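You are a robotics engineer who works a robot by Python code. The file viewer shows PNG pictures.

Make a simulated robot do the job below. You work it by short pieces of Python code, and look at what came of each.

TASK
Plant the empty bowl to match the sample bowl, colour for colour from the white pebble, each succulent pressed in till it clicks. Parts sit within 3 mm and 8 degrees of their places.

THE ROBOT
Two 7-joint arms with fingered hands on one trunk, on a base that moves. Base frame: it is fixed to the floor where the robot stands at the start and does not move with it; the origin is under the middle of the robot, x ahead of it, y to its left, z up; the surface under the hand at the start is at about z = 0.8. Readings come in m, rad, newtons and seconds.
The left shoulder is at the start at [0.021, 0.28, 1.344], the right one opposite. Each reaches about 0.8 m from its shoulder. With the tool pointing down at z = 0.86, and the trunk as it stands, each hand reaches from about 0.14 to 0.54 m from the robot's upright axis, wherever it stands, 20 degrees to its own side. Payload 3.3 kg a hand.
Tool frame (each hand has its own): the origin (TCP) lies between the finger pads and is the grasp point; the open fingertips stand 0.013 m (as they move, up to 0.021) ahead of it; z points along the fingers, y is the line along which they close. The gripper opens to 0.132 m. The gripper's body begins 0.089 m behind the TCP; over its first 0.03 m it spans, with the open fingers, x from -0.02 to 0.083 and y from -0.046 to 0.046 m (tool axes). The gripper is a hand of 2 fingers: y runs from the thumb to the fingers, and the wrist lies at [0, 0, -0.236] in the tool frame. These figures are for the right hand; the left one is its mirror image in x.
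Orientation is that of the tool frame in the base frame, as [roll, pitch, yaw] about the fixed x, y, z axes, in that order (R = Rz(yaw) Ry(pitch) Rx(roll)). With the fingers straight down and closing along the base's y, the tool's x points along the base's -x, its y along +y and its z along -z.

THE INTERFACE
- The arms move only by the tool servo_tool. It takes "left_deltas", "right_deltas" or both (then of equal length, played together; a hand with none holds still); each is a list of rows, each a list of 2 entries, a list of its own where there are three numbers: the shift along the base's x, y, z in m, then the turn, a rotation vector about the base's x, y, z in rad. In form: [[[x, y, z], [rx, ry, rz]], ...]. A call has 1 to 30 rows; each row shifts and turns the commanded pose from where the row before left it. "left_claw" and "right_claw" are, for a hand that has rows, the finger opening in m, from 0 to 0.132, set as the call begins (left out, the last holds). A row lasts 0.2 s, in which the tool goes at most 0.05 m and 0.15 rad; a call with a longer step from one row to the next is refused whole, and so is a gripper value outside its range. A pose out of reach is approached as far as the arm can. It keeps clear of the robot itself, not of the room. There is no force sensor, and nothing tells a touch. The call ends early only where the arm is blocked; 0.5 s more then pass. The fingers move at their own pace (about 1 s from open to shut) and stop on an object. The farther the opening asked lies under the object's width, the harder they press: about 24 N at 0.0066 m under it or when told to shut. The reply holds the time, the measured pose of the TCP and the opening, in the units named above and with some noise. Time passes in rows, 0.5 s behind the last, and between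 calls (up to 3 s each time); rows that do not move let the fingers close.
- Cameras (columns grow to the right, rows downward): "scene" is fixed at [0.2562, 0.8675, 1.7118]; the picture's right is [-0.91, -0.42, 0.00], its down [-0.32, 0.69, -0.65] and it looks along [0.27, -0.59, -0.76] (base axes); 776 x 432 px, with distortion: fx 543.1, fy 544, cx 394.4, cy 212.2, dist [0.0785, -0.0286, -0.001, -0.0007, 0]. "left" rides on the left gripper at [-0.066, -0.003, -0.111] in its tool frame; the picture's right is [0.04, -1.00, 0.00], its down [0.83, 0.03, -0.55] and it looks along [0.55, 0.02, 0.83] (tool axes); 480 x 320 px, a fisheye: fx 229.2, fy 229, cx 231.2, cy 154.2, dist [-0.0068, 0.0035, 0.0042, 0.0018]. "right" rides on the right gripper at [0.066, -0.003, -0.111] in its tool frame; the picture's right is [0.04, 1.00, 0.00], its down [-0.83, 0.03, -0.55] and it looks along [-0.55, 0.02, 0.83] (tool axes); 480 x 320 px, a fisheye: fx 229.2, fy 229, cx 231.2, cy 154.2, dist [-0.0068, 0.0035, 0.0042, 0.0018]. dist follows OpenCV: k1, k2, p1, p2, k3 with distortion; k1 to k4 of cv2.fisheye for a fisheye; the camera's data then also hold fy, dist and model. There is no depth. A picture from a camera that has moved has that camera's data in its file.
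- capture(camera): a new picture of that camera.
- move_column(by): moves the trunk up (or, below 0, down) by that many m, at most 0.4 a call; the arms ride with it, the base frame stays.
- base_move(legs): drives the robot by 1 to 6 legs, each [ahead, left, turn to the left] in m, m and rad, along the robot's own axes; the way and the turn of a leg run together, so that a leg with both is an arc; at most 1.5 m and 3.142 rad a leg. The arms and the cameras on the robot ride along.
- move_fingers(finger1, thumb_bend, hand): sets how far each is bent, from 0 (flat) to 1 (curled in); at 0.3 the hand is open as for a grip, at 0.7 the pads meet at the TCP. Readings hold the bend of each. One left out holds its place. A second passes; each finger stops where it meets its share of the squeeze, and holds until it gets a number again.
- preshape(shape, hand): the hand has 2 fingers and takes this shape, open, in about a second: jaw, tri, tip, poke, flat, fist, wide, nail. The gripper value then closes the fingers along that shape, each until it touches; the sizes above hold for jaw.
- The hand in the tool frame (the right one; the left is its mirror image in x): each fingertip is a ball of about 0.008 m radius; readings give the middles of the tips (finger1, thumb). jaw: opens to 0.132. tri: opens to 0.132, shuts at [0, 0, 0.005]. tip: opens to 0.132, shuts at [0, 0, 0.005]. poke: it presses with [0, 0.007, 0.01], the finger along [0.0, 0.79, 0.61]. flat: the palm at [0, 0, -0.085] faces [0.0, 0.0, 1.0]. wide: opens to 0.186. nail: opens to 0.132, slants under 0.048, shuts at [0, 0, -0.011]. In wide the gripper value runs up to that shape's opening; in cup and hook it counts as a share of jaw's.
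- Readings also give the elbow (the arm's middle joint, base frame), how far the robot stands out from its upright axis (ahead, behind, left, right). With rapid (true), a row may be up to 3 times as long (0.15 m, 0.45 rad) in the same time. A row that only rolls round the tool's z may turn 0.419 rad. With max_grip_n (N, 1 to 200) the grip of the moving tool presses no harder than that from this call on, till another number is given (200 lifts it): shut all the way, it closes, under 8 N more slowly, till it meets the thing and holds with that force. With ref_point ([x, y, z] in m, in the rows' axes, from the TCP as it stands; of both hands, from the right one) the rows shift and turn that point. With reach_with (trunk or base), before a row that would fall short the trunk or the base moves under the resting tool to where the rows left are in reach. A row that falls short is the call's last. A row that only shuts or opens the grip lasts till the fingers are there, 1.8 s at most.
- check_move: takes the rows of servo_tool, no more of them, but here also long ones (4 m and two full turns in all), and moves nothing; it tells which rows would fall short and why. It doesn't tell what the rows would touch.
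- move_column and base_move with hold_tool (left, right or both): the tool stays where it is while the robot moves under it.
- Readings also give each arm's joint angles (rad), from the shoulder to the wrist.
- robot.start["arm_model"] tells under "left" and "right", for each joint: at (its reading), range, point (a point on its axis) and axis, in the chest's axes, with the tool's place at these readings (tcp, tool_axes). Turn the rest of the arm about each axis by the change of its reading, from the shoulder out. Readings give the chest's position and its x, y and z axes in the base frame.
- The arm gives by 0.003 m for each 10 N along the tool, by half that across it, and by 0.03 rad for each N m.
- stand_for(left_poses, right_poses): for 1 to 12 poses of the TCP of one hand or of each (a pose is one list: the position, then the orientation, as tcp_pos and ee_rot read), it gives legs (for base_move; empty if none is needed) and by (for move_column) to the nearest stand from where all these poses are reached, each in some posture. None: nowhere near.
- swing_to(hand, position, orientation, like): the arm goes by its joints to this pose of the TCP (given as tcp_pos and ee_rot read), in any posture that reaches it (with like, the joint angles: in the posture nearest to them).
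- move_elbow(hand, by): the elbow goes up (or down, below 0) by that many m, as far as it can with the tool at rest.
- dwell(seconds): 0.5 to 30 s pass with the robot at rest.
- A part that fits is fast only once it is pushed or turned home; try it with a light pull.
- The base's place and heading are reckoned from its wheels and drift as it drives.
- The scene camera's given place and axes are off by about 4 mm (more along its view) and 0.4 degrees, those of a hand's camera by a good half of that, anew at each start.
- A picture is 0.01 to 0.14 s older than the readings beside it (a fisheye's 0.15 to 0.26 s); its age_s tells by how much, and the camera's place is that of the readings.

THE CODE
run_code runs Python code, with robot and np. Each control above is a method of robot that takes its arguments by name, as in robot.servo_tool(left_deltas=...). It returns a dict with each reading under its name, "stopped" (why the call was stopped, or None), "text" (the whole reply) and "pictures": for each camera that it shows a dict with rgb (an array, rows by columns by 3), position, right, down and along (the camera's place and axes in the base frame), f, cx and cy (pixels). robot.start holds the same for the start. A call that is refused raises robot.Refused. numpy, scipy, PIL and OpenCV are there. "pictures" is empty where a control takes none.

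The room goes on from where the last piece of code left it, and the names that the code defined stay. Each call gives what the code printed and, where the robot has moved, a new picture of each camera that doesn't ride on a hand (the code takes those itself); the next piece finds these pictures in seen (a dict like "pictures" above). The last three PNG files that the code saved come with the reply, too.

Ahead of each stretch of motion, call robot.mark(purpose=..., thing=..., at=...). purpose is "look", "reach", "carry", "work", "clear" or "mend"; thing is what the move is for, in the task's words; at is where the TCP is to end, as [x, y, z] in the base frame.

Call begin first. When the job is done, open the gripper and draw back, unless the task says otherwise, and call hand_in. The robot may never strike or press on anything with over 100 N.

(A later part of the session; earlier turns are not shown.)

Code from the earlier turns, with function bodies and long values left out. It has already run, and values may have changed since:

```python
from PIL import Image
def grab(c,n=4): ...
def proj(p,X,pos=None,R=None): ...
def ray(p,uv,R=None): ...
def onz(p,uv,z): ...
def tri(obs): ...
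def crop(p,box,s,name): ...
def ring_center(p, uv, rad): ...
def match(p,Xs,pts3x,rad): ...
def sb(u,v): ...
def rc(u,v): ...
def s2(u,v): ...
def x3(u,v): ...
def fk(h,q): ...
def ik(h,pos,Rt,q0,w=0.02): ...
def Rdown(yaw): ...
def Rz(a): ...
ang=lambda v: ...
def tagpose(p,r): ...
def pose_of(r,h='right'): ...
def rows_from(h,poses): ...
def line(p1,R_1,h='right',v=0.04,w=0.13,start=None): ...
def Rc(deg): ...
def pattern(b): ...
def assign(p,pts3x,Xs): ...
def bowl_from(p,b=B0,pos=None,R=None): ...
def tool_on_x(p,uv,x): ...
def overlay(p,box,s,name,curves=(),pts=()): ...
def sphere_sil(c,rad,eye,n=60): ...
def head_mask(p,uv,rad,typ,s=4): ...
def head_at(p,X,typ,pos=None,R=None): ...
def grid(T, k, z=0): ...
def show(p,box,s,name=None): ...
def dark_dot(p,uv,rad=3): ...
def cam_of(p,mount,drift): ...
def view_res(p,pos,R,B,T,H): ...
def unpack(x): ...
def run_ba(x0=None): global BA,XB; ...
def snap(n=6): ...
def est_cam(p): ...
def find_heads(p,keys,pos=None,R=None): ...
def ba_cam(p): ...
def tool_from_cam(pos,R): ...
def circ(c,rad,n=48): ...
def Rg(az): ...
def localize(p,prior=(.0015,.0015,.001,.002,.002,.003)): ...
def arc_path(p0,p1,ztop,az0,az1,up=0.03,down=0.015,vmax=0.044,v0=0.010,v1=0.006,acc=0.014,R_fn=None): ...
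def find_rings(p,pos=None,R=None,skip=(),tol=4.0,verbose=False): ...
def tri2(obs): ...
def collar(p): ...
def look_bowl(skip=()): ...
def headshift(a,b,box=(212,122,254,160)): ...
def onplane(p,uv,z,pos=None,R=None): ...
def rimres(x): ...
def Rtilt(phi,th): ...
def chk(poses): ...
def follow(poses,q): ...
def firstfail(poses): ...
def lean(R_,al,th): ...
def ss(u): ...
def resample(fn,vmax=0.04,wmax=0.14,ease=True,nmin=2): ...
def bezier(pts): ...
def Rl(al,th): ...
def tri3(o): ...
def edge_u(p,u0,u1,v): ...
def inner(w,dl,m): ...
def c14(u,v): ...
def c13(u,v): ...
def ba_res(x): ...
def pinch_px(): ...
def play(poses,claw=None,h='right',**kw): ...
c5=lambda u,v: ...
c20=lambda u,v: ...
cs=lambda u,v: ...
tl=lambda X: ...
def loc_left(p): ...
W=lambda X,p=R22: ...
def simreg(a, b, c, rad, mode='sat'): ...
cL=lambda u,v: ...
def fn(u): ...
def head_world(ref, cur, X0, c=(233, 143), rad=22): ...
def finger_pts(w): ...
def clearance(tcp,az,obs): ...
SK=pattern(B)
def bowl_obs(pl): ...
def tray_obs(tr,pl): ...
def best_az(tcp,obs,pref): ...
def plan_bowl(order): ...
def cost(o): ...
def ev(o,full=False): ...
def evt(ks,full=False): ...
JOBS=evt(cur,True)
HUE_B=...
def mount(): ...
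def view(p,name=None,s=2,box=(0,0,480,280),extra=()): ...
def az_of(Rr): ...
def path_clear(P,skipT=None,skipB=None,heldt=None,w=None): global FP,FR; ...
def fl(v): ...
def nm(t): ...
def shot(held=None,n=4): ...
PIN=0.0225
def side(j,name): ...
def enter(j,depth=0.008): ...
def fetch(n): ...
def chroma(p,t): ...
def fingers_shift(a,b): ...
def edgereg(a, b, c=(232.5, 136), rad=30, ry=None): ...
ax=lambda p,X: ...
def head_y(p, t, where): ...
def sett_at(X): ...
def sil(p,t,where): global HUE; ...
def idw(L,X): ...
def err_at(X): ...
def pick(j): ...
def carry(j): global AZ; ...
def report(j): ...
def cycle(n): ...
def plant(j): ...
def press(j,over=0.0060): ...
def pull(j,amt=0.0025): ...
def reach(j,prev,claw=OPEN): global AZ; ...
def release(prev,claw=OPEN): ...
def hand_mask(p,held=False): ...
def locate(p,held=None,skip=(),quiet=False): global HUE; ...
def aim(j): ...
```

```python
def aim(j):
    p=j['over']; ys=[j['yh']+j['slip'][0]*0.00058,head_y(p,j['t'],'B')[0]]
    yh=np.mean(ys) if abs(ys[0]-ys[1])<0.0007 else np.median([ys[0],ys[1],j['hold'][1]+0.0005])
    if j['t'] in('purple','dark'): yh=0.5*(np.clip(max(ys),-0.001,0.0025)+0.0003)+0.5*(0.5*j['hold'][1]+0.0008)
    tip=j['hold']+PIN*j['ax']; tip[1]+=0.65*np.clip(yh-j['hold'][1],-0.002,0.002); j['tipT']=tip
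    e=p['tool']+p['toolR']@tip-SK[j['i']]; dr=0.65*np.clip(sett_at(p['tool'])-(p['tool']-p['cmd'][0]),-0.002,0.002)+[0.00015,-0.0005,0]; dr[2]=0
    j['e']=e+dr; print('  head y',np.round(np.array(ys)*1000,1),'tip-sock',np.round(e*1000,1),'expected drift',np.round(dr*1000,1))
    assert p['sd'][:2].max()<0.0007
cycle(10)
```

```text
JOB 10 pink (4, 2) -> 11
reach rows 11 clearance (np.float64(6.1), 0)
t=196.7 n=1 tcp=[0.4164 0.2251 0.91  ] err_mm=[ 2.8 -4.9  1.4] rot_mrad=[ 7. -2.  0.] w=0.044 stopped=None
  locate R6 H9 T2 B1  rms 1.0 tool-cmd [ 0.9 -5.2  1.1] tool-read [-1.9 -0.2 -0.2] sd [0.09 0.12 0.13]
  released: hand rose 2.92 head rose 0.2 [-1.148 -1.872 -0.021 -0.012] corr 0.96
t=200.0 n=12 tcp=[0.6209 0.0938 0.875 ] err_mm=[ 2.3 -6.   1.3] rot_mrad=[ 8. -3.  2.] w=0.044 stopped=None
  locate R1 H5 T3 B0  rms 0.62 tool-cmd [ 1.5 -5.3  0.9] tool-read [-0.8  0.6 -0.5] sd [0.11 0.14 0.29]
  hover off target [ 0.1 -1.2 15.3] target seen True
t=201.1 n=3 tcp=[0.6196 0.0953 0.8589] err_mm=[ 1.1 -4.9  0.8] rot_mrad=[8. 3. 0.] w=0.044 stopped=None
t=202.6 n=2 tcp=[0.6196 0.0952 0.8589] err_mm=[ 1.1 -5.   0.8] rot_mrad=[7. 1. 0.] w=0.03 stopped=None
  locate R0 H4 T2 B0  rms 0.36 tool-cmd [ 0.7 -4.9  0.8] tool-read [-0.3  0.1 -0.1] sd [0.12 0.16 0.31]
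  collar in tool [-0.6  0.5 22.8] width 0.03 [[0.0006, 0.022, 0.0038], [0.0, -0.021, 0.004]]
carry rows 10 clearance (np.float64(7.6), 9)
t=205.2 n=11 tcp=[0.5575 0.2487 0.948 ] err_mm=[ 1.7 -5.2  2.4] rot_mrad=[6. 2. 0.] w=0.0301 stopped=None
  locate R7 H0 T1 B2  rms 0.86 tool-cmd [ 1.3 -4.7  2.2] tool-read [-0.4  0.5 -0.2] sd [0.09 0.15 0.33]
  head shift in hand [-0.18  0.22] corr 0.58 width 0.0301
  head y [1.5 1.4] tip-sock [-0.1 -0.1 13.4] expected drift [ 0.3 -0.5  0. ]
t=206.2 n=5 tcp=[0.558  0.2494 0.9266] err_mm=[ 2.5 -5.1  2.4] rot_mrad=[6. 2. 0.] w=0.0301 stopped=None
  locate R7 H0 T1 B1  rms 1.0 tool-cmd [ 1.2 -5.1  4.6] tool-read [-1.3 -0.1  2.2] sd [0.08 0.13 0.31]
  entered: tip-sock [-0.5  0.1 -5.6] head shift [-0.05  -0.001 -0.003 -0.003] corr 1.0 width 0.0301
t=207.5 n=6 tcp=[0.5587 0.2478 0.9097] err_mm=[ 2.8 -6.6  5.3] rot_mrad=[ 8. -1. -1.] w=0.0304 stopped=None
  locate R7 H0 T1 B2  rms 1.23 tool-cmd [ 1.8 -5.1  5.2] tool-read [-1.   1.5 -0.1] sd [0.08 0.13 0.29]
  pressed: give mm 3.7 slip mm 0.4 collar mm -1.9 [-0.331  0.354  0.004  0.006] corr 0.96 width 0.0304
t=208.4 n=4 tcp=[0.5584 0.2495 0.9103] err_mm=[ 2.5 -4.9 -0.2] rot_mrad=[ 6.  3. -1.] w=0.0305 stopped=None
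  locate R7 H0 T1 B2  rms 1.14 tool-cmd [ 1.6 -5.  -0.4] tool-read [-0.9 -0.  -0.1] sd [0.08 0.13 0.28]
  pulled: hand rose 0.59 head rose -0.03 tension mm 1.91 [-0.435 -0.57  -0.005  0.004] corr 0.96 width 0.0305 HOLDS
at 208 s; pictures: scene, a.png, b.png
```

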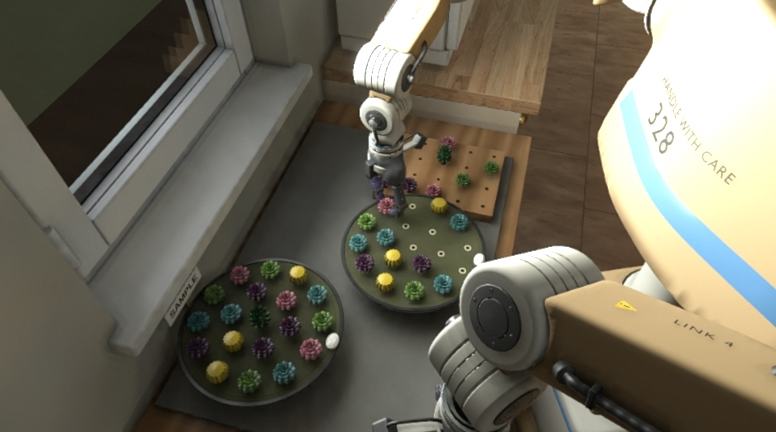

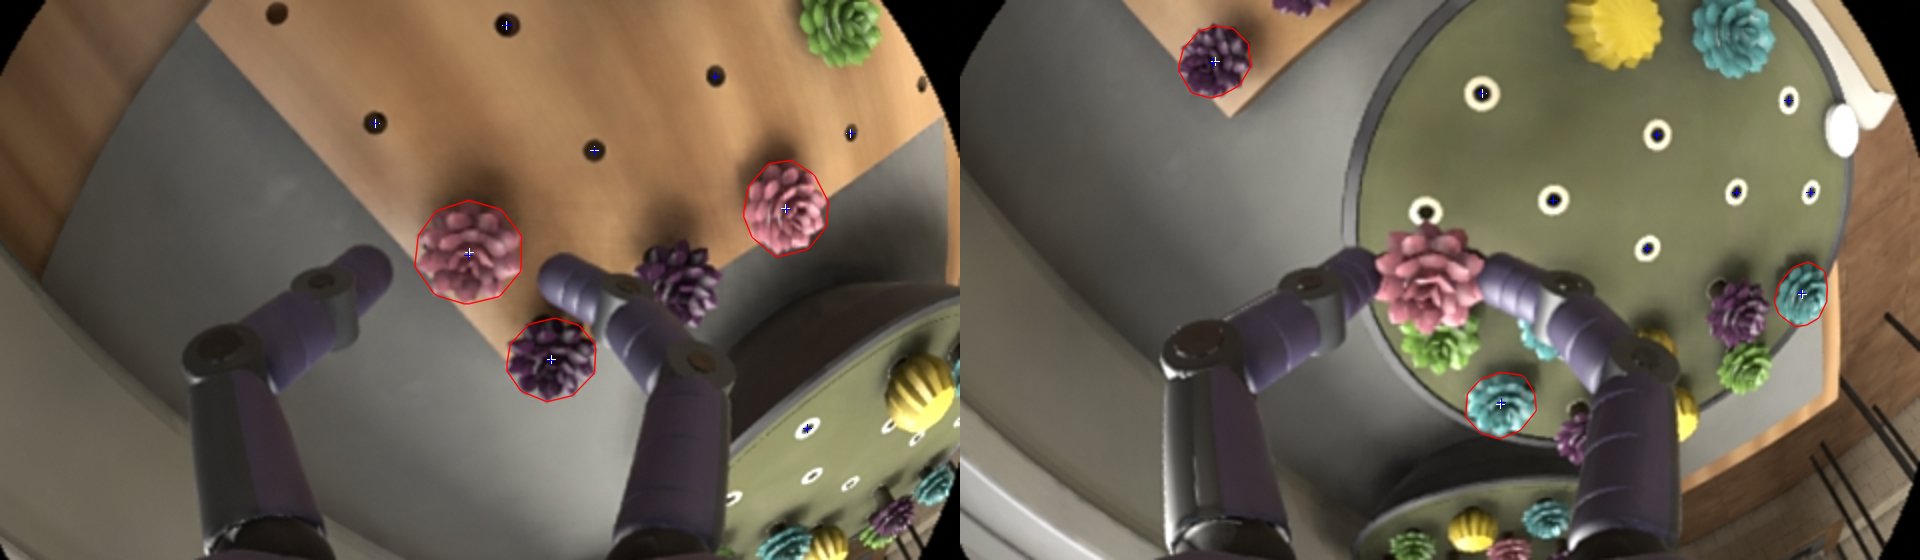

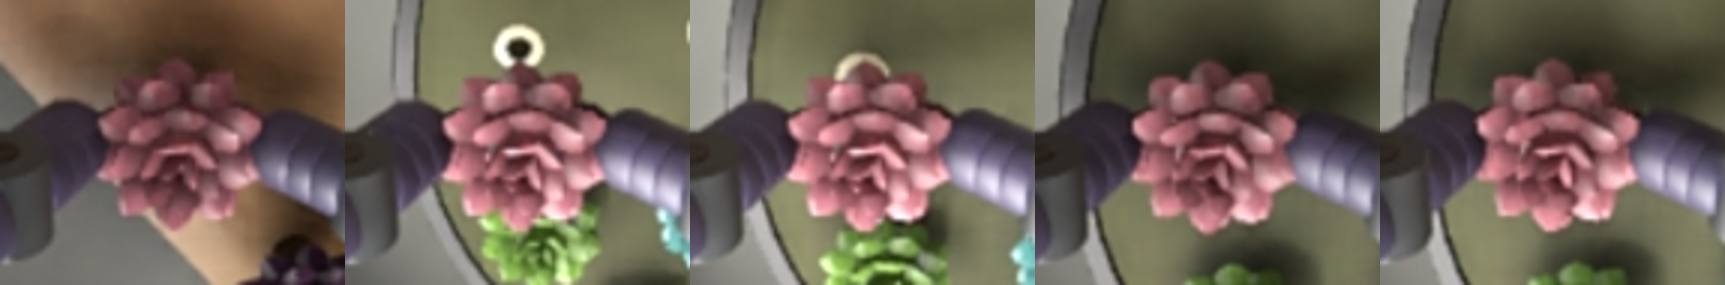

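```python
cycle(11)
```

```text
JOB 11 pink (2, 3) -> 18
reach rows 8 clearance (np.float64(8.7), 0)
t=210.0 n=1 tcp=[0.5573 0.2481 0.9113] err_mm=[ 1.4 -6.3  0.8] rot_mrad=[7. 1. 1.] w=0.0443 stopped=None
  locate R7 H0 T1 B2  rms 1.09 tool-cmd [ 1.5 -4.   0.9] tool-read [0.1 2.3 0.1] sd [0.08 0.13 0.29]
  released: hand rose 1.85 head rose -0.13 [-1.512 -3.035 -0.01   0.005] corr 0.94
t=212.6 n=9 tcp=[0.5059 0.1277 0.8753] err_mm=[ 2.8 -5.6  1.6] rot_mrad=[7. 1. 1.] w=0.0443 stopped=None
  locate R1 H9 T1 B0  rms 0.61 tool-cmd [ 1.1 -5.6  0.8] tool-read [-1.7  0.  -0.7] sd [0.09 0.11 0.17]
  hover off target [-0.3 -1.3 15.3] target seen True
t=213.6 n=3 tcp=[0.5061 0.1282 0.8588] err_mm=[ 2.9 -5.6  0.7] rot_mrad=[5. 2. 1.] w=0.0443 stopped=None
t=215.1 n=2 tcp=[0.506  0.1282 0.8589] err_mm=[ 2.8 -5.6  0.8] rot_mrad=[7. 1. 1.] w=0.0295 stopped=None
  locate R1 H9 T0 B0  rms 0.65 tool-cmd [ 2.  -5.3  1.6] tool-read [-0.7  0.3  0.8] sd [0.09 0.1  0.14]
  collar in tool [-0.1  2.  23.7] width 0.0295 [[0.0002, 0.0218, 0.0043], [-0.0004, -0.021, 0.005]]
carry rows 11 clearance (np.float64(7.6), 0)
t=218.3 n=12 tcp=[0.3735 0.3182 0.9468] err_mm=[ 2.  -5.5  0.6] rot_mrad=[7. 1. 1.] w=0.0294 stopped=None
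  locate R6 H1 T1 B6  rms 1.38 tool-cmd [ 0.9 -4.2  1.4] tool-read [-1.1  1.3  0.9] sd [0.14 0.12 0.36]
  head shift in hand [0.14 0.35] corr 0.57 width 0.0294
  head y [0.3 0.3] tip-sock [-0.2  0.8 12.4] expected drift [ 0.3 -1.   0. ]
t=219.4 n=5 tcp=[0.373  0.3188 0.9274] err_mm=[ 1.6 -5.1  1.5] rot_mrad=[5. 2. 1.] w=0.0294 stopped=None
  locate R5 H1 T0 B4  rms 1.05 tool-cmd [ 1.7 -4.9  4.2] tool-read [0.1 0.2 2.6] sd [0.15 0.1  0.36]
  entered: tip-sock [ 0.4  0.2 -5.2] head shift [ 0.018  0.001 -0.    -0.001] corr 1.0 width 0.0294
t=220.7 n=6 tcp=[0.3739 0.3176 0.9109] err_mm=[ 2.8 -6.2  5.3] rot_mrad=[ 6. -0.  1.] w=0.03 stopped=None
  locate R4 H1 T0 B4  rms 1.48 tool-cmd [ 1.8 -5.3  5.4] tool-read [-1.   0.9  0.1] sd [0.17 0.1  0.34]
  pressed: give mm 4.2 slip mm 1.0 collar mm -0.8 [-0.564  0.886  0.008  0.008] corr 0.93 width 0.03
t=221.6 n=4 tcp=[0.3735 0.3184 0.9121] err_mm=[ 2.4 -5.4 -0.3] rot_mrad=[5. 2. 1.] w=0.0297 stopped=None
  locate R4 H1 T0 B4  rms 1.25 tool-cmd [ 1.8 -5.2 -0.3] tool-read [-0.6  0.2 -0.1] sd [0.17 0.09 0.36]
  pulled: hand rose 1.02 head rose -0.06 tension mm 1.48 [-0.042 -0.997 -0.01  -0.009] corr 0.94 width 0.0297 HOLDS
at 222 s; pictures: scene, a.png, b.png
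```

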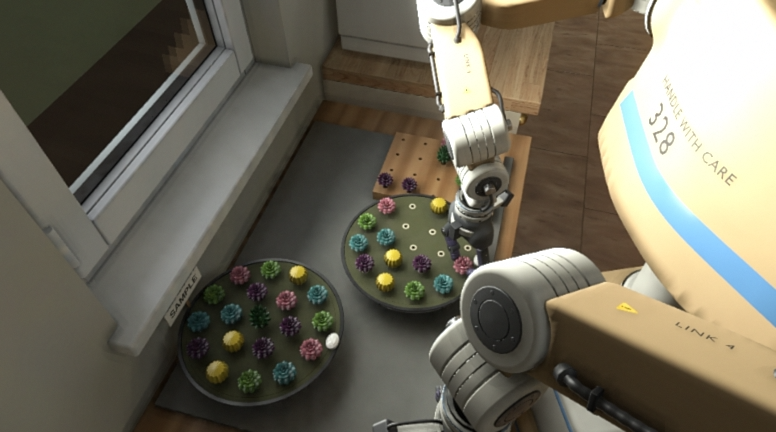

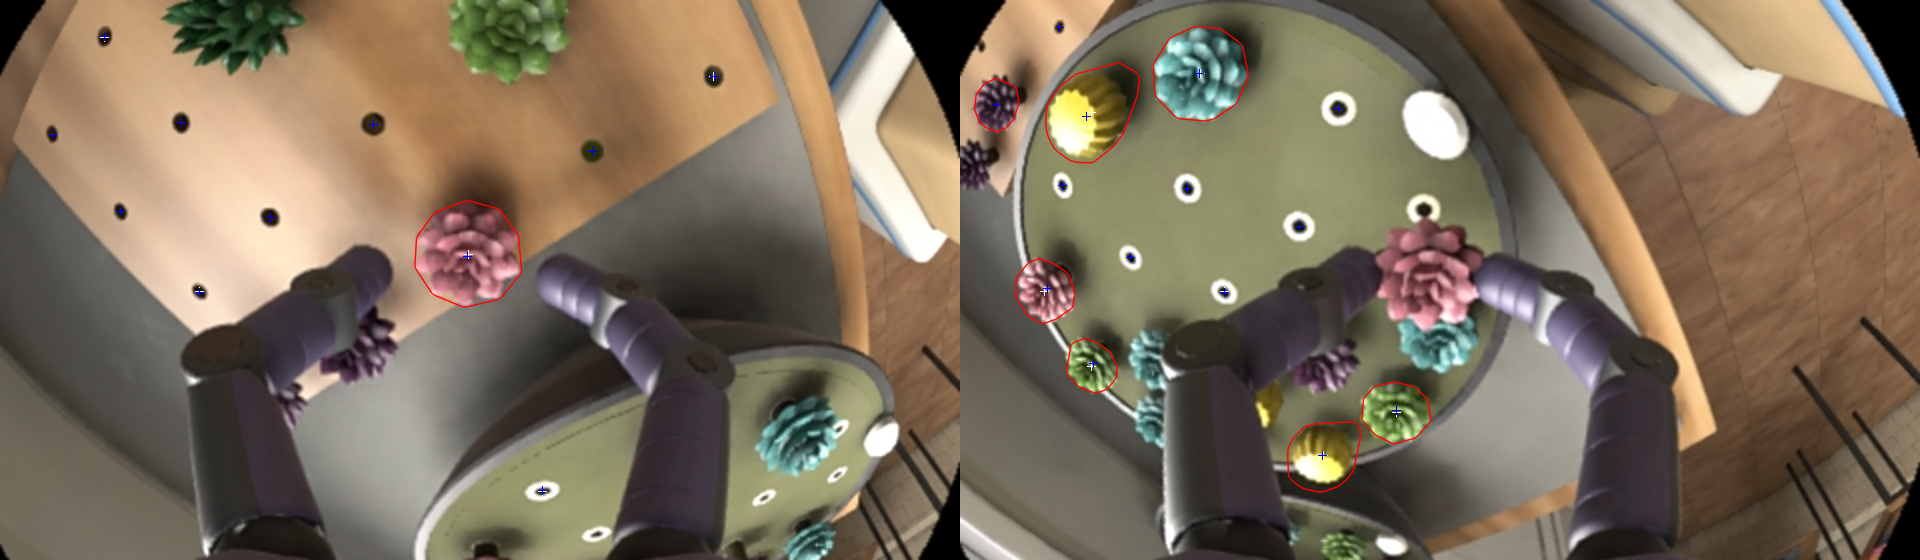

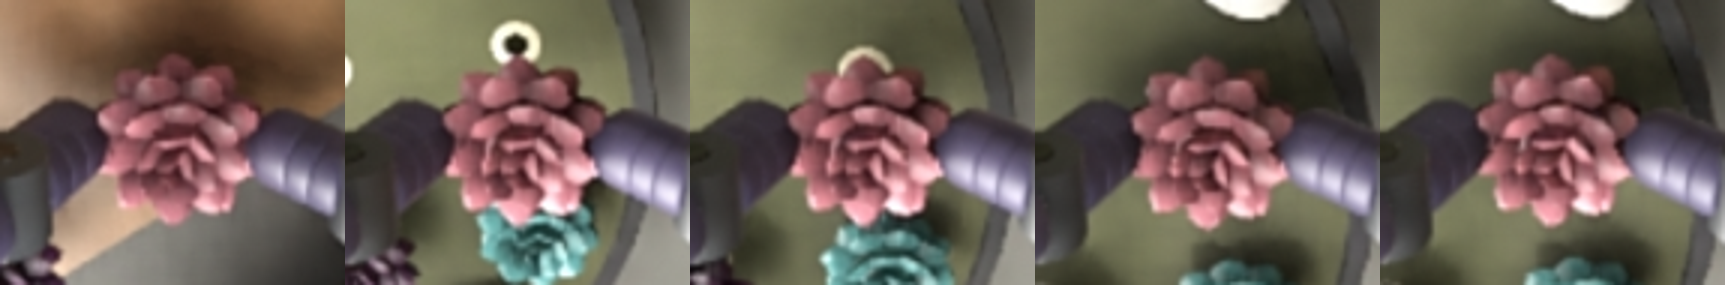

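```python
import inspect
HUE_B['yellow']=(38,58,.40)
cycle(12)
```

```text
JOB 12 green (1, 2) -> 7
reach rows 11 clearance (np.float64(10.5), 0)
t=222.6 n=1 tcp=[0.3726 0.3192 0.9144] err_mm=[ 1.5 -4.6  2. ] rot_mrad=[7. 1. 1.] w=0.0445 stopped=None
  locate R4 H1 T0 B5  rms 1.49 tool-cmd [ 1.6 -4.6  1.4] tool-read [ 0.1 -0.1 -0.7] sd [0.18 0.11 0.34]
  released: hand rose 2.73 head rose 0.07 [-0.812 -3.137 -0.018  0.005] corr 0.93
t=226.1 n=12 tcp=[0.4597 0.0691 0.8706] err_mm=[ 1.1 -4.2  0.9] rot_mrad=[ 5.  6. -3.] w=0.0454 stopped=None
  locate R0 H10 T3 B0  rms 0.46 tool-cmd [ 1.  -5.3  1.1] tool-read [-0.2 -1.1  0.3] sd [0.11 0.15 0.23]
  hover off target [-0.3 -1.2 14.8] target seen True
t=227.0 n=3 tcp=[0.461  0.0681 0.8563] err_mm=[ 2.3 -5.7  1.5] rot_mrad=[ 4.  7. -3.] w=0.0454 stopped=None
t=228.5 n=2 tcp=[0.461  0.0684 0.8559] err_mm=[ 2.3 -5.4  1.1] rot_mrad=[ 5.  6. -3.] w=0.0301 stopped=None
  locate R0 H8 T2 B0  rms 0.57 tool-cmd [ 0.9 -4.9  2.1] tool-read [-1.4  0.5  0.9] sd [0.11 0.15 0.22]
  collar in tool [-0.3  0.8 20.8] width 0.0301 [[-0.0005, 0.0213, 0.0041], [0.0002, -0.0211, 0.0041]]
carry rows 11 clearance (np.float64(8.9), 10)
t=231.5 n=12 tcp=[0.3815 0.2686 0.9434] err_mm=[ 1.4 -3.7 -0.1] rot_mrad=[-0.  7. -0.] w=0.03 stopped=None
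  locate R3 H0 T0 B7  rms 1.64 tool-cmd [ 1.2 -2.6  0.4] tool-read [-0.1  1.   0.5] sd [0.22 0.27 0.63]
  head shift in hand [0.3  0.03] corr 0.37 width 0.03
  head y [0.8 0.7] tip-sock [-0.3  2.2 11.5] expected drift [ 0.2 -1.8  0. ]
t=232.6 n=5 tcp=[0.3825 0.2669 0.9258] err_mm=[ 2.3 -4.9  1.8] rot_mrad=[-0.  7. -0.] w=0.03 stopped=None
  locate R3 H0 T0 B3  rms 1.0 tool-cmd [ 0.9 -4.1  3.6] tool-read [-1.4  0.9  1.8] sd [0.2  0.25 0.5 ]
  entered: tip-sock [-0.4  0.4 -4.8] head shift [ 0.016 -0.015 -0.001  0.   ] corr 0.99 width 0.03
t=233.9 n=6 tcp=[0.3819 0.2659 0.9083] err_mm=[ 1.4 -5.7  4.9] rot_mrad=[ 2.  7. -0.] w=0.0302 stopped=None
  locate R4 H0 T0 B3  rms 0.87 tool-cmd [ 1.5 -4.4  4.7] tool-read [ 0.1  1.3 -0.2] sd [0.13 0.19 0.3 ]
  pressed: give mm 4.2 slip mm 0.6 collar mm -1.2 [ 0.186  0.555  0.009 -0.003] corr 0.95 width 0.0302
t=234.9 n=4 tcp=[0.3834 0.2665 0.9098] err_mm=[ 2.9 -5.1 -0.3] rot_mrad=[-0.  7. -0.] w=0.0298 stopped=None
  locate R4 H0 T0 B3  rms 0.84 tool-cmd [ 1.3 -4.5 -0.8] tool-read [-1.6  0.6 -0.6] sd [0.13 0.18 0.31]
  pulled: hand rose 1.14 head rose 0.56 tension mm 1.36 [-0.336 -0.54  -0.011  0.   ] corr 0.95 width 0.0298 HOLDS
at 235 s; pictures: scene, a.png, b.png
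```

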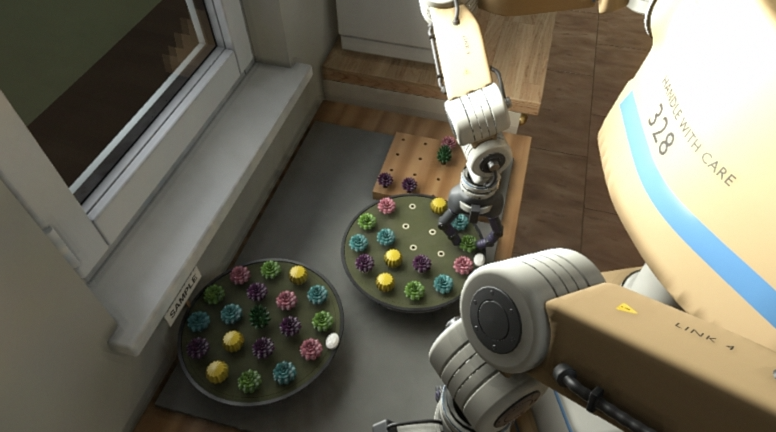

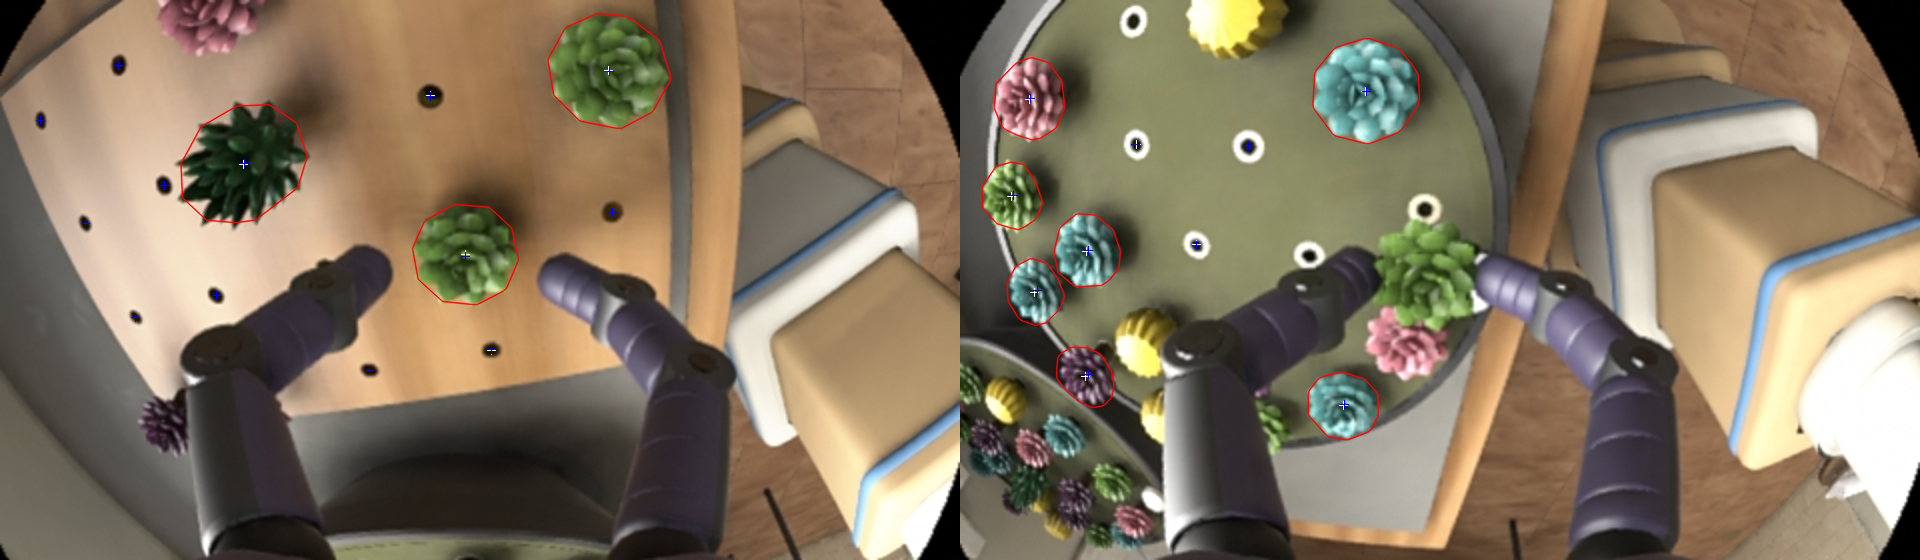

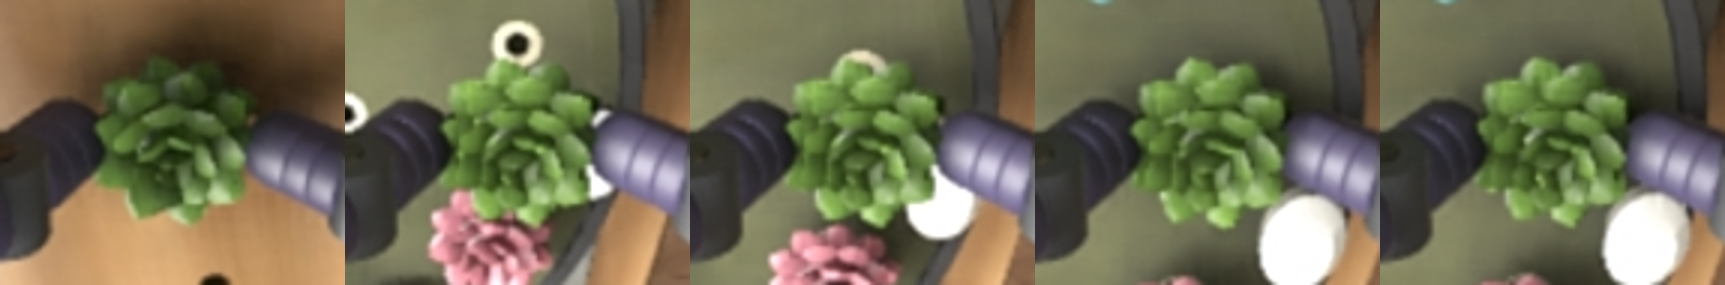

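```python
j=JOBS[12]; q,u=j['pr'],j['pl']
x,cc=simreg(q,u,(232,136),20)
dxy=(u['tool']-q['tool'])@u['toolR']; rise=(u['tool'][2]-q['tool'][2])*1000
print('dtool (tool axes) mm',dxy*1000,'head rose corrected',rise+(x[1]-1550*dxy[0])/0.92)
xp,cp=simreg(q,u,(264,170),15); print('pebble shift',xp,cp,'head',x)
# project head centre (fixed in world) in both pictures
X=SK[7]+[0,0,0.016]
for p in (q,u): print(proj(p,X,p['pos'],p['Rw']))
# same for all previous jobs
for n,jj in enumerate(JOBS[:13]):
    q,u=jj['pr'],jj['pl']; x,cc=simreg(q,u,(232,136),20)
    X=SK[jj['i']]+[0,0,0.016]; d=(proj(u,X,u['pos'],u['Rw'])-proj(q,X,q['pos'],q['Rw']))[0]
    print(n,jj['t'],'meas',np.round(x[:2],2),'pred if fixed',np.round(d,2),'-> head rose',round((x[1]-d[1])/0.92,2), 'give',round(jj['give']*1000,1),jj['pullrep'][2])
```

```text
dtool (tool axes) mm [ 0.0592  0.1638 -1.143 ] head rose corrected 0.45740532680425616
pebble shift [-0.2865 -0.6113 -0.0122  0.0015] 0.99299294 head [-0.3357 -0.5398 -0.0108  0.0002]
[[233.1897 140.2285]]
[[232.8807 139.3463]]
0 teal meas [-0.13 -0.56] pred if fixed [-0.11 -0.54] -> head rose -0.02 give 3.6 1.43
1 purple meas [-0.17 -0.53] pred if fixed [-0.12 -0.46] -> head rose -0.07 give 3.5 1.5
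2 yellow meas [ 0.13 -0.62] pred if fixed [ 0.05 -0.6 ] -> head rose -0.03 give 4.0 1.61
3 green meas [ 0.04 -0.49] pred if fixed [ 0.02 -0.51] -> head rose 0.02 give 3.2 1.78
4 green meas [-0.43 -0.6 ] pred if fixed [-0.24 -0.67] -> head rose 0.08 give 4.4 1.59
5 teal meas [ 0.43 -0.65] pred if fixed [ 0.31 -0.6 ] -> head rose -0.06 give 4.1 1.79
6 yellow meas [-0.13 -0.74] pred if fixed [-0.2  -0.45] -> head rose -0.32 give 4.1 1.67
7 purple meas [-0.14 -0.63] pred if fixed [-0.18 -0.5 ] -> head rose -0.14 give 3.8 1.76
8 teal meas [ 0.11 -0.97] pred if fixed [ 0.15 -0.95] -> head rose -0.02 give 4.2 1.37
9 teal meas [-0.29 -0.64] pred if fixed [-0.24 -0.64] -> head rose -0.0 give 3.6 1.69
10 pink meas [-0.44 -0.57] pred if fixed [-0.43 -0.46] -> head rose -0.12 give 3.7 1.91
11 pink meas [-0.04 -1.  ] pred if fixed [ 0.02 -0.96] -> head rose -0.04 give 4.2 1.48
12 green meas [-0.34 -0.54] pred if fixed [-0.31 -0.88] -> head rose 0.37 give 4.2 1.36
at 235 s; pictures: none, as the robot has not moved
```

```python
cycle(13)
```

```text
JOB 13 purple (4, 3) -> 1
reach rows 16 clearance (np.float64(6.1), 0)
t=235.9 n=1 tcp=[0.3822 0.2668 0.9122] err_mm=[ 1.7 -4.8  2.1] rot_mrad=[-0.  7. -0.] w=0.0434 stopped=None
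  locate R4 H0 T0 B3  rms 0.81 tool-cmd [ 1.3 -4.3  1. ] tool-read [-0.4  0.5 -1.1] sd [0.13 0.18 0.32]
  released: hand rose 3.0 head rose 0.41 [-0.394 -2.616 -0.026 -0.002] corr 0.91
t=240.2 n=17 tcp=[0.6123 0.1454 0.8797] err_mm=[ 2.3 -5.9  0.8] rot_mrad=[7. 0. 1.] w=0.044 stopped=None
  locate R3 H4 T2 B0  rms 0.76 tool-cmd [ 0.9 -6.2  0.4] tool-read [-1.3 -0.3 -0.3] sd [0.09 0.13 0.17]
  hover off target [-0.2 -1.6 15.6] target seen True
t=241.2 n=3 tcp=[0.6107 0.1462 0.8629] err_mm=[ 0.6 -5.8 -0.1] rot_mrad=[5. 2. 1.] w=0.044 stopped=None
t=242.8 n=2 tcp=[0.6108 0.1463 0.863 ] err_mm=[ 0.7 -5.7  0. ] rot_mrad=[5. 2. 1.] w=0.0307 stopped=None
  locate R2 H3 T1 B0  rms 0.68 tool-cmd [ 1.1 -5.4  1. ] tool-read [0.4 0.2 1. ] sd [0.11 0.14 0.15]
  collar in tool [ 0.   1.3 28. ] width 0.0307 [[0.0, 0.0219, 0.0057], [0.0005, -0.022, 0.0046]]
carry rows 11 clearance (np.float64(8.2), 10)
t=246.0 n=12 tcp=[0.423  0.2995 0.9523] err_mm=[ 2.6 -5.   1.6] rot_mrad=[10. -1.  1.] w=0.0299 stopped=None
  locate R2 H11 T1 B8  rms 1.23 tool-cmd [ 1.  -4.   1.4] tool-read [-1.6  1.  -0.2] sd [0.21 0.13 0.37]
  head shift in hand [-0.42 -0.96] corr 0.64 width 0.0299
  head y [0.7 1.6] tip-sock [-0.3  1.4 12.6] expected drift [ 0.3 -0.9  0. ]
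t=247.1 n=5 tcp=[0.4225 0.3    0.931 ] err_mm=[ 2.1 -4.1  0.9] rot_mrad=[ 8. -2.  1.] w=0.0299 stopped=None
  locate R0 H9 T1 B4  rms 0.68 tool-cmd [ 0.4 -5.3  2.7] tool-read [-1.7 -1.2  1.8] sd [0.3  0.25 0.53]
  entered: tip-sock [-0.9 -0.3 -6.7] head shift [ 0.048 -0.501  0.007  0.002] corr 0.96 width 0.0299
t=248.6 n=6 tcp=[0.4255 0.3004 0.9148] err_mm=[ 4.5 -3.9  4.8] rot_mrad=[11. -3.  1.] w=0.0309 stopped=None
  locate R1 H8 T1 B5  rms 3.34 tool-cmd [ 1.9 -4.2  5.4] tool-read [-2.5 -0.3  0.6] sd [0.23 0.15 0.31]
  pressed: give mm 4.3 slip mm 2.0 collar mm 0.3 [0.629 1.874 0.006 0.002] corr 0.95 width 0.0309
t=249.5 n=4 tcp=[0.4238 0.2993 0.9165] err_mm=[ 2.8 -5.  -0.3] rot_mrad=[11. -3. -1.] w=0.0303 stopped=None
  locate R1 H8 T1 B6  rms 3.25 tool-cmd [ 2.1 -4.4 -0.6] tool-read [-0.7  0.5 -0.3] sd [0.23 0.15 0.31]
  pulled: hand rose 0.84 head rose -0.0 tension mm 1.66 [ 0.587 -0.776 -0.006 -0.003] corr 0.97 width 0.0303 HOLDS
at 250 s; pictures: scene, a.png, b.png
```

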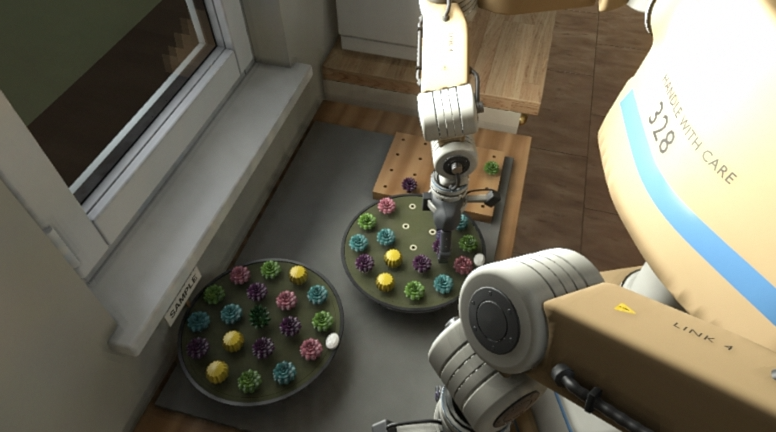

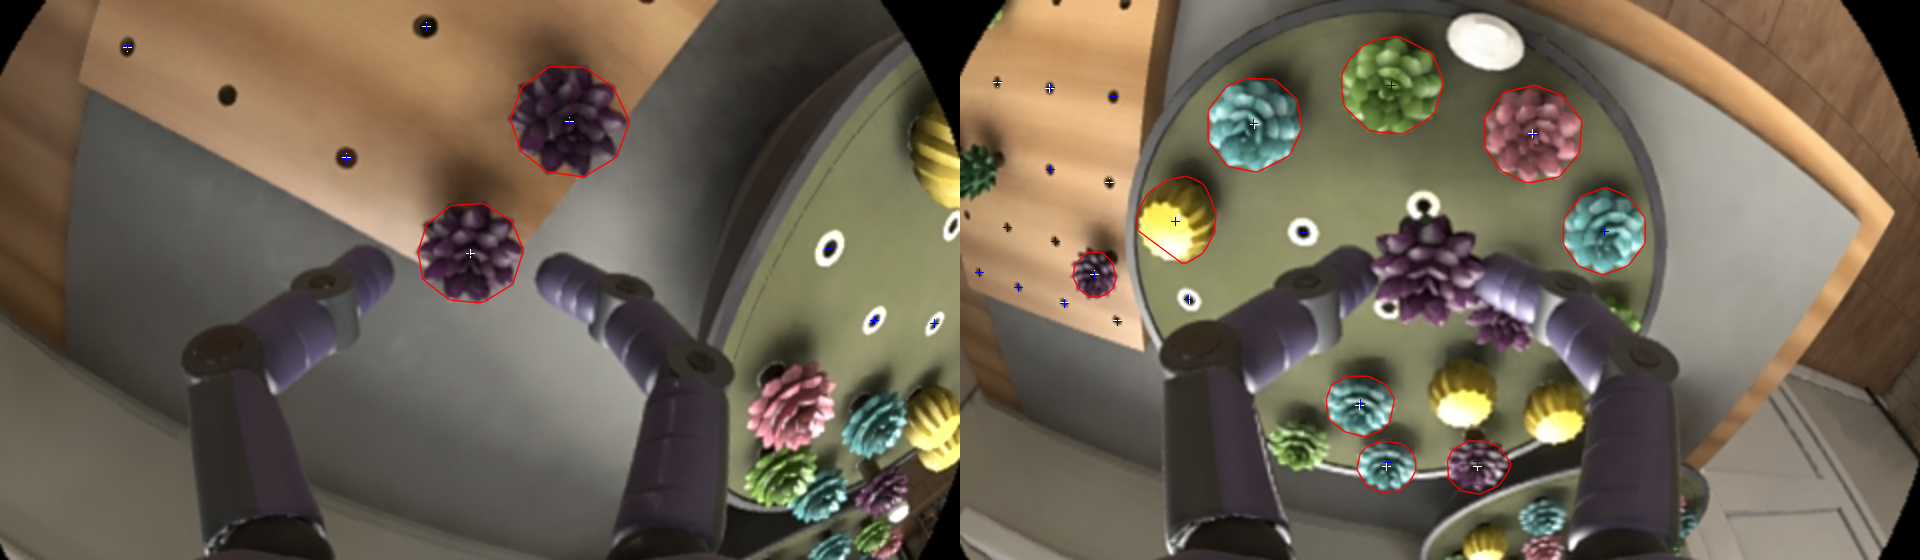

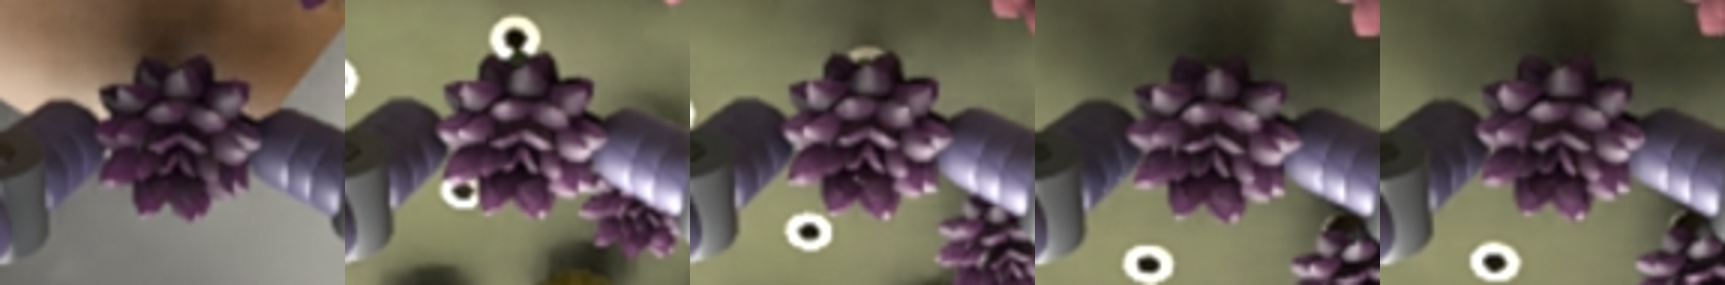

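```python
j=JOBS[13]
for k in ('pr','pl'):
    p=j[k]; print(k,[(o[0],np.round(r,1).tolist()) for o,r in zip(p['obs'],p['res'].reshape(-1,2))])
Image.fromarray(view(j['pl'],None,3)).save('a.png')
for n,jj in enumerate(JOBS[:14]):
    q=jj['pr']; x,cc=simreg(jj['grasp'],q,(232,136),20); x2,c2=simreg(jj['over'],q,(232,136),20)
    col=(q['tool']+q['toolR']@jj['hold']-SK[jj['i']])[2]*1000
    print(n,jj['t'],'collar',round(col+(jj['slip'][1]+x2[1])/0.92,2),'carry slip',np.round(jj['slip'],2),np.round(x2[:2],2),round(float(c2),2))
```

```text
pr [(('T', (3, 3)), [0.0, 0.4]), (('B', 9), [-2.1, 2.4]), (('B', 4), [-6.3, -16.7]), (('B', 8), [0.0, -0.1]), (('B', 18), [0.2, 0.3]), (('B', 7), [-0.0, -0.1]), (('R', 0), [-0.2, 0.1]), (('H', (1, 2)), [-0.0, -1.3]), (('H', (1, 3)), [0.5, -0.6]), (('H', (2, 2)), [0.3, -0.4]), (('H', (2, 3)), [0.3, 0.1]), (('H', (3, 2)), [-0.2, 0.2]), (('H', (4, 1)), [-0.2, 0.5]), (('H', (4, 2)), [0.4, 0.8]), (('H', (4, 3)), [1.0, 1.3])]
pl [(('T', (3, 3)), [0.1, 0.4]), (('B', 9), [-1.8, 2.1]), (('B', 4), [-6.0, -16.9]), (('B', 17), [-0.5, -0.5]), (('B', 8), [-0.1, -0.1]), (('B', 18), [0.3, 0.2]), (('B', 7), [0.2, -0.6]), (('R', 0), [-0.2, 0.3]), (('H', (1, 2)), [-0.3, -1.4]), (('H', (1, 3)), [0.4, -0.9]), (('H', (2, 2)), [0.0, -0.6]), (('H', (2, 3)), [0.5, 0.1]), (('H', (3, 2)), [0.4, 0.6]), (('H', (4, 1)), [-0.1, 0.4]), (('H', (4, 2)), [0.5, 0.7]), (('H', (4, 3)), [0.5, 1.0])]
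0 teal collar -0.5 carry slip [ 0.08  0.86 -0.04 -0.05] [-0.1   0.68] 0.93
1 purple collar -1.43 carry slip [-0.81  0.25 -0.06 -0.05] [-0.5   0.57] 0.95
2 yellow collar -0.58 carry slip [0.06 0.26] [0.22 0.89] 0.9
3 green collar -1.57 carry slip [0.04 0.16] [0.36 0.83] 0.93
4 green collar -0.94 carry slip [0.15 0.07] [-0.63  0.55] 0.95
5 teal collar -0.88 carry slip [0.66 0.43] [-0.57  0.52] 0.94
6 yellow collar -0.99 carry slip [-0.03  0.24] [0.71 0.61] 0.97
7 purple collar -0.97 carry slip [-0.43  0.42] [-0.97  0.73] 0.94
8 teal collar -0.28 carry slip [0.08 0.61] [0.19 0.75] 0.95
9 teal collar -1.24 carry slip [0.11 0.52] [-0.61  0.55] 0.95
10 pink collar -1.71 carry slip [-0.18  0.22] [-0.38  0.34] 0.95
11 pink collar -0.43 carry slip [0.14 0.35] [-0.56  0.88] 0.92
12 green collar -1.2 carry slip [0.3  0.03] [0.21 0.54] 0.94
13 purple collar -1.26 carry slip [-0.42 -0.96] [0.65 1.36] 0.96
at 250 s; pictures: a.png
```

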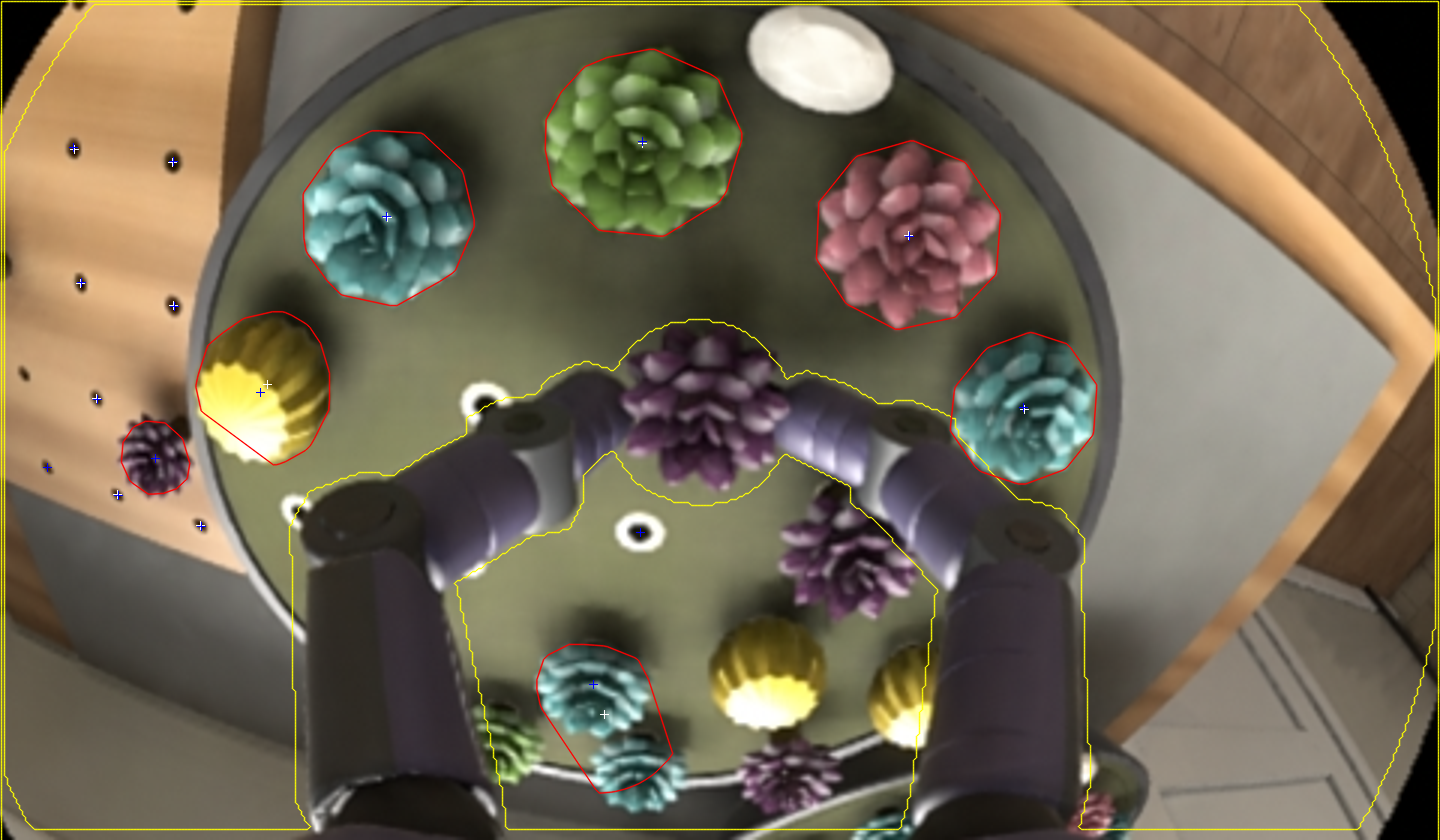

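```python
src=inspect.getsource(locate)
src=src.replace("loss='soft_l1',f_scale=1.2","loss='soft_l1' if rnd==0 else 'cauchy',f_scale=1.2 if rnd==0 else 2.0")
src=src.replace("if el<33: continue","if el<33 or (t=='yellow' and key[0]=='B'): continue")
exec(src,globals())
cycle(14)
```

```text
JOB 14 pink (2, 0) -> 2
reach rows 13 clearance (np.float64(11.1), 0)
t=250.5 n=1 tcp=[0.4236 0.2986 0.9174] err_mm=[ 2.6 -5.7  0.6] rot_mrad=[ 9. -1.  1.] w=0.0445 stopped=None
  locate R1 H8 T1 B4  rms 0.84 tool-cmd [ 1.  -5.8  0.7] tool-read [-1.6 -0.1  0. ] sd [0.24 0.16 0.32]
  released: hand rose 2.08 head rose 0.25 [ 1.812  0.722 -0.022 -0.005] corr 0.97
t=254.1 n=14 tcp=[ 0.5316 -0.0266  0.8744] err_mm=[ 2.3 -6.4  0.7] rot_mrad=[ 4.  6. -0.] w=0.0446 stopped=None
  locate R0 H9 T3 B0  rms 0.45 tool-cmd [ 1.2 -6.7  1.1] tool-read [-1.1 -0.3  0.4] sd [0.16 0.16 0.25]
  hover off target [ 0.1 -2.2 15.6] target seen True
t=255.1 n=3 tcp=[ 0.5298 -0.0245  0.859 ] err_mm=[ 0.5 -5.4  1. ] rot_mrad=[ 4.  8. -0.] w=0.0446 stopped=None
t=256.5 n=2 tcp=[ 0.5298 -0.0245  0.859 ] err_mm=[ 0.5 -5.4  1. ] rot_mrad=[ 4.  6. -0.] w=0.0303 stopped=None
  locate R0 H9 T2 B0  rms 0.45 tool-cmd [ 0.8 -4.6  1.1] tool-read [0.2 0.7 0.1] sd [0.16 0.17 0.25]
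  collar in tool [ 0.8  0.4 23.1] width 0.0303 [[-0.0005, 0.0217, 0.0037], [-0.0006, -0.0219, 0.0044]]
carry rows 13 clearance (np.float64(7.9), 12)
t=259.6 n=14 tcp=[0.4555 0.26   0.9487] err_mm=[ 1.5 -5.6  2.9] rot_mrad=[ 6. 10. -3.] w=0.0296 stopped=None
  locate R2 H0 T0 B3  rms 0.32 tool-cmd [ 1.1 -4.   1.7] tool-read [-0.3  1.6 -1.2] sd [0.17 0.18 0.4 ]
  head shift in hand [0.28 0.23] corr 0.47 width 0.0296
  head y [-0.  -0.4] tip-sock [ 0.   1.  12.9] expected drift [ 0.1 -1.1  0. ]
t=261.6 n=5 tcp=[0.4555 0.2595 0.9258] err_mm=[ 1.6 -6.2  0.8] rot_mrad=[6. 9. 0.] w=0.0296 stopped=None
  locate R1 H0 T0 B3  rms 0.37 tool-cmd [ 1.5 -4.   1. ] tool-read [-0.1  2.1  0.1] sd [0.22 0.17 0.47]
  entered: tip-sock [ 0.3  1.1 -8.7] head shift [ 0.065  0.17  -0.006  0.005] corr 0.96 width 0.0296
t=262.9 n=6 tcp=[0.4554 0.2592 0.9092] err_mm=[ 1.7 -5.7  4.3] rot_mrad=[ 9.  6. -1.] w=0.0303 stopped=None
  locate R2 H0 T0 B2  rms 0.32 tool-cmd [ 1.4 -4.2  5.4] tool-read [-0.3  1.5  1.1] sd [0.11 0.13 0.23]
  pressed: give mm 4.1 slip mm 0.5 collar mm -1.4 [ 0.262  0.431  0.008 -0.004] corr 0.95 width 0.0303
t=263.8 n=4 tcp=[0.4548 0.2614 0.911 ] err_mm=[ 1.1 -3.5 -0.6] rot_mrad=[ 9.  7. -1.] w=0.0301 stopped=None
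  locate R2 H0 T0 B2  rms 0.33 tool-cmd [ 1.3 -4.4 -0.4] tool-read [ 0.2 -1.   0.2] sd [0.11 0.13 0.23]
  pulled: hand rose 0.93 head rose 0.46 tension mm 1.57 [ 0.026 -0.429 -0.008  0.004] corr 0.94 width 0.0301 HOLDS
at 264 s; pictures: scene, a.png, b.png
```

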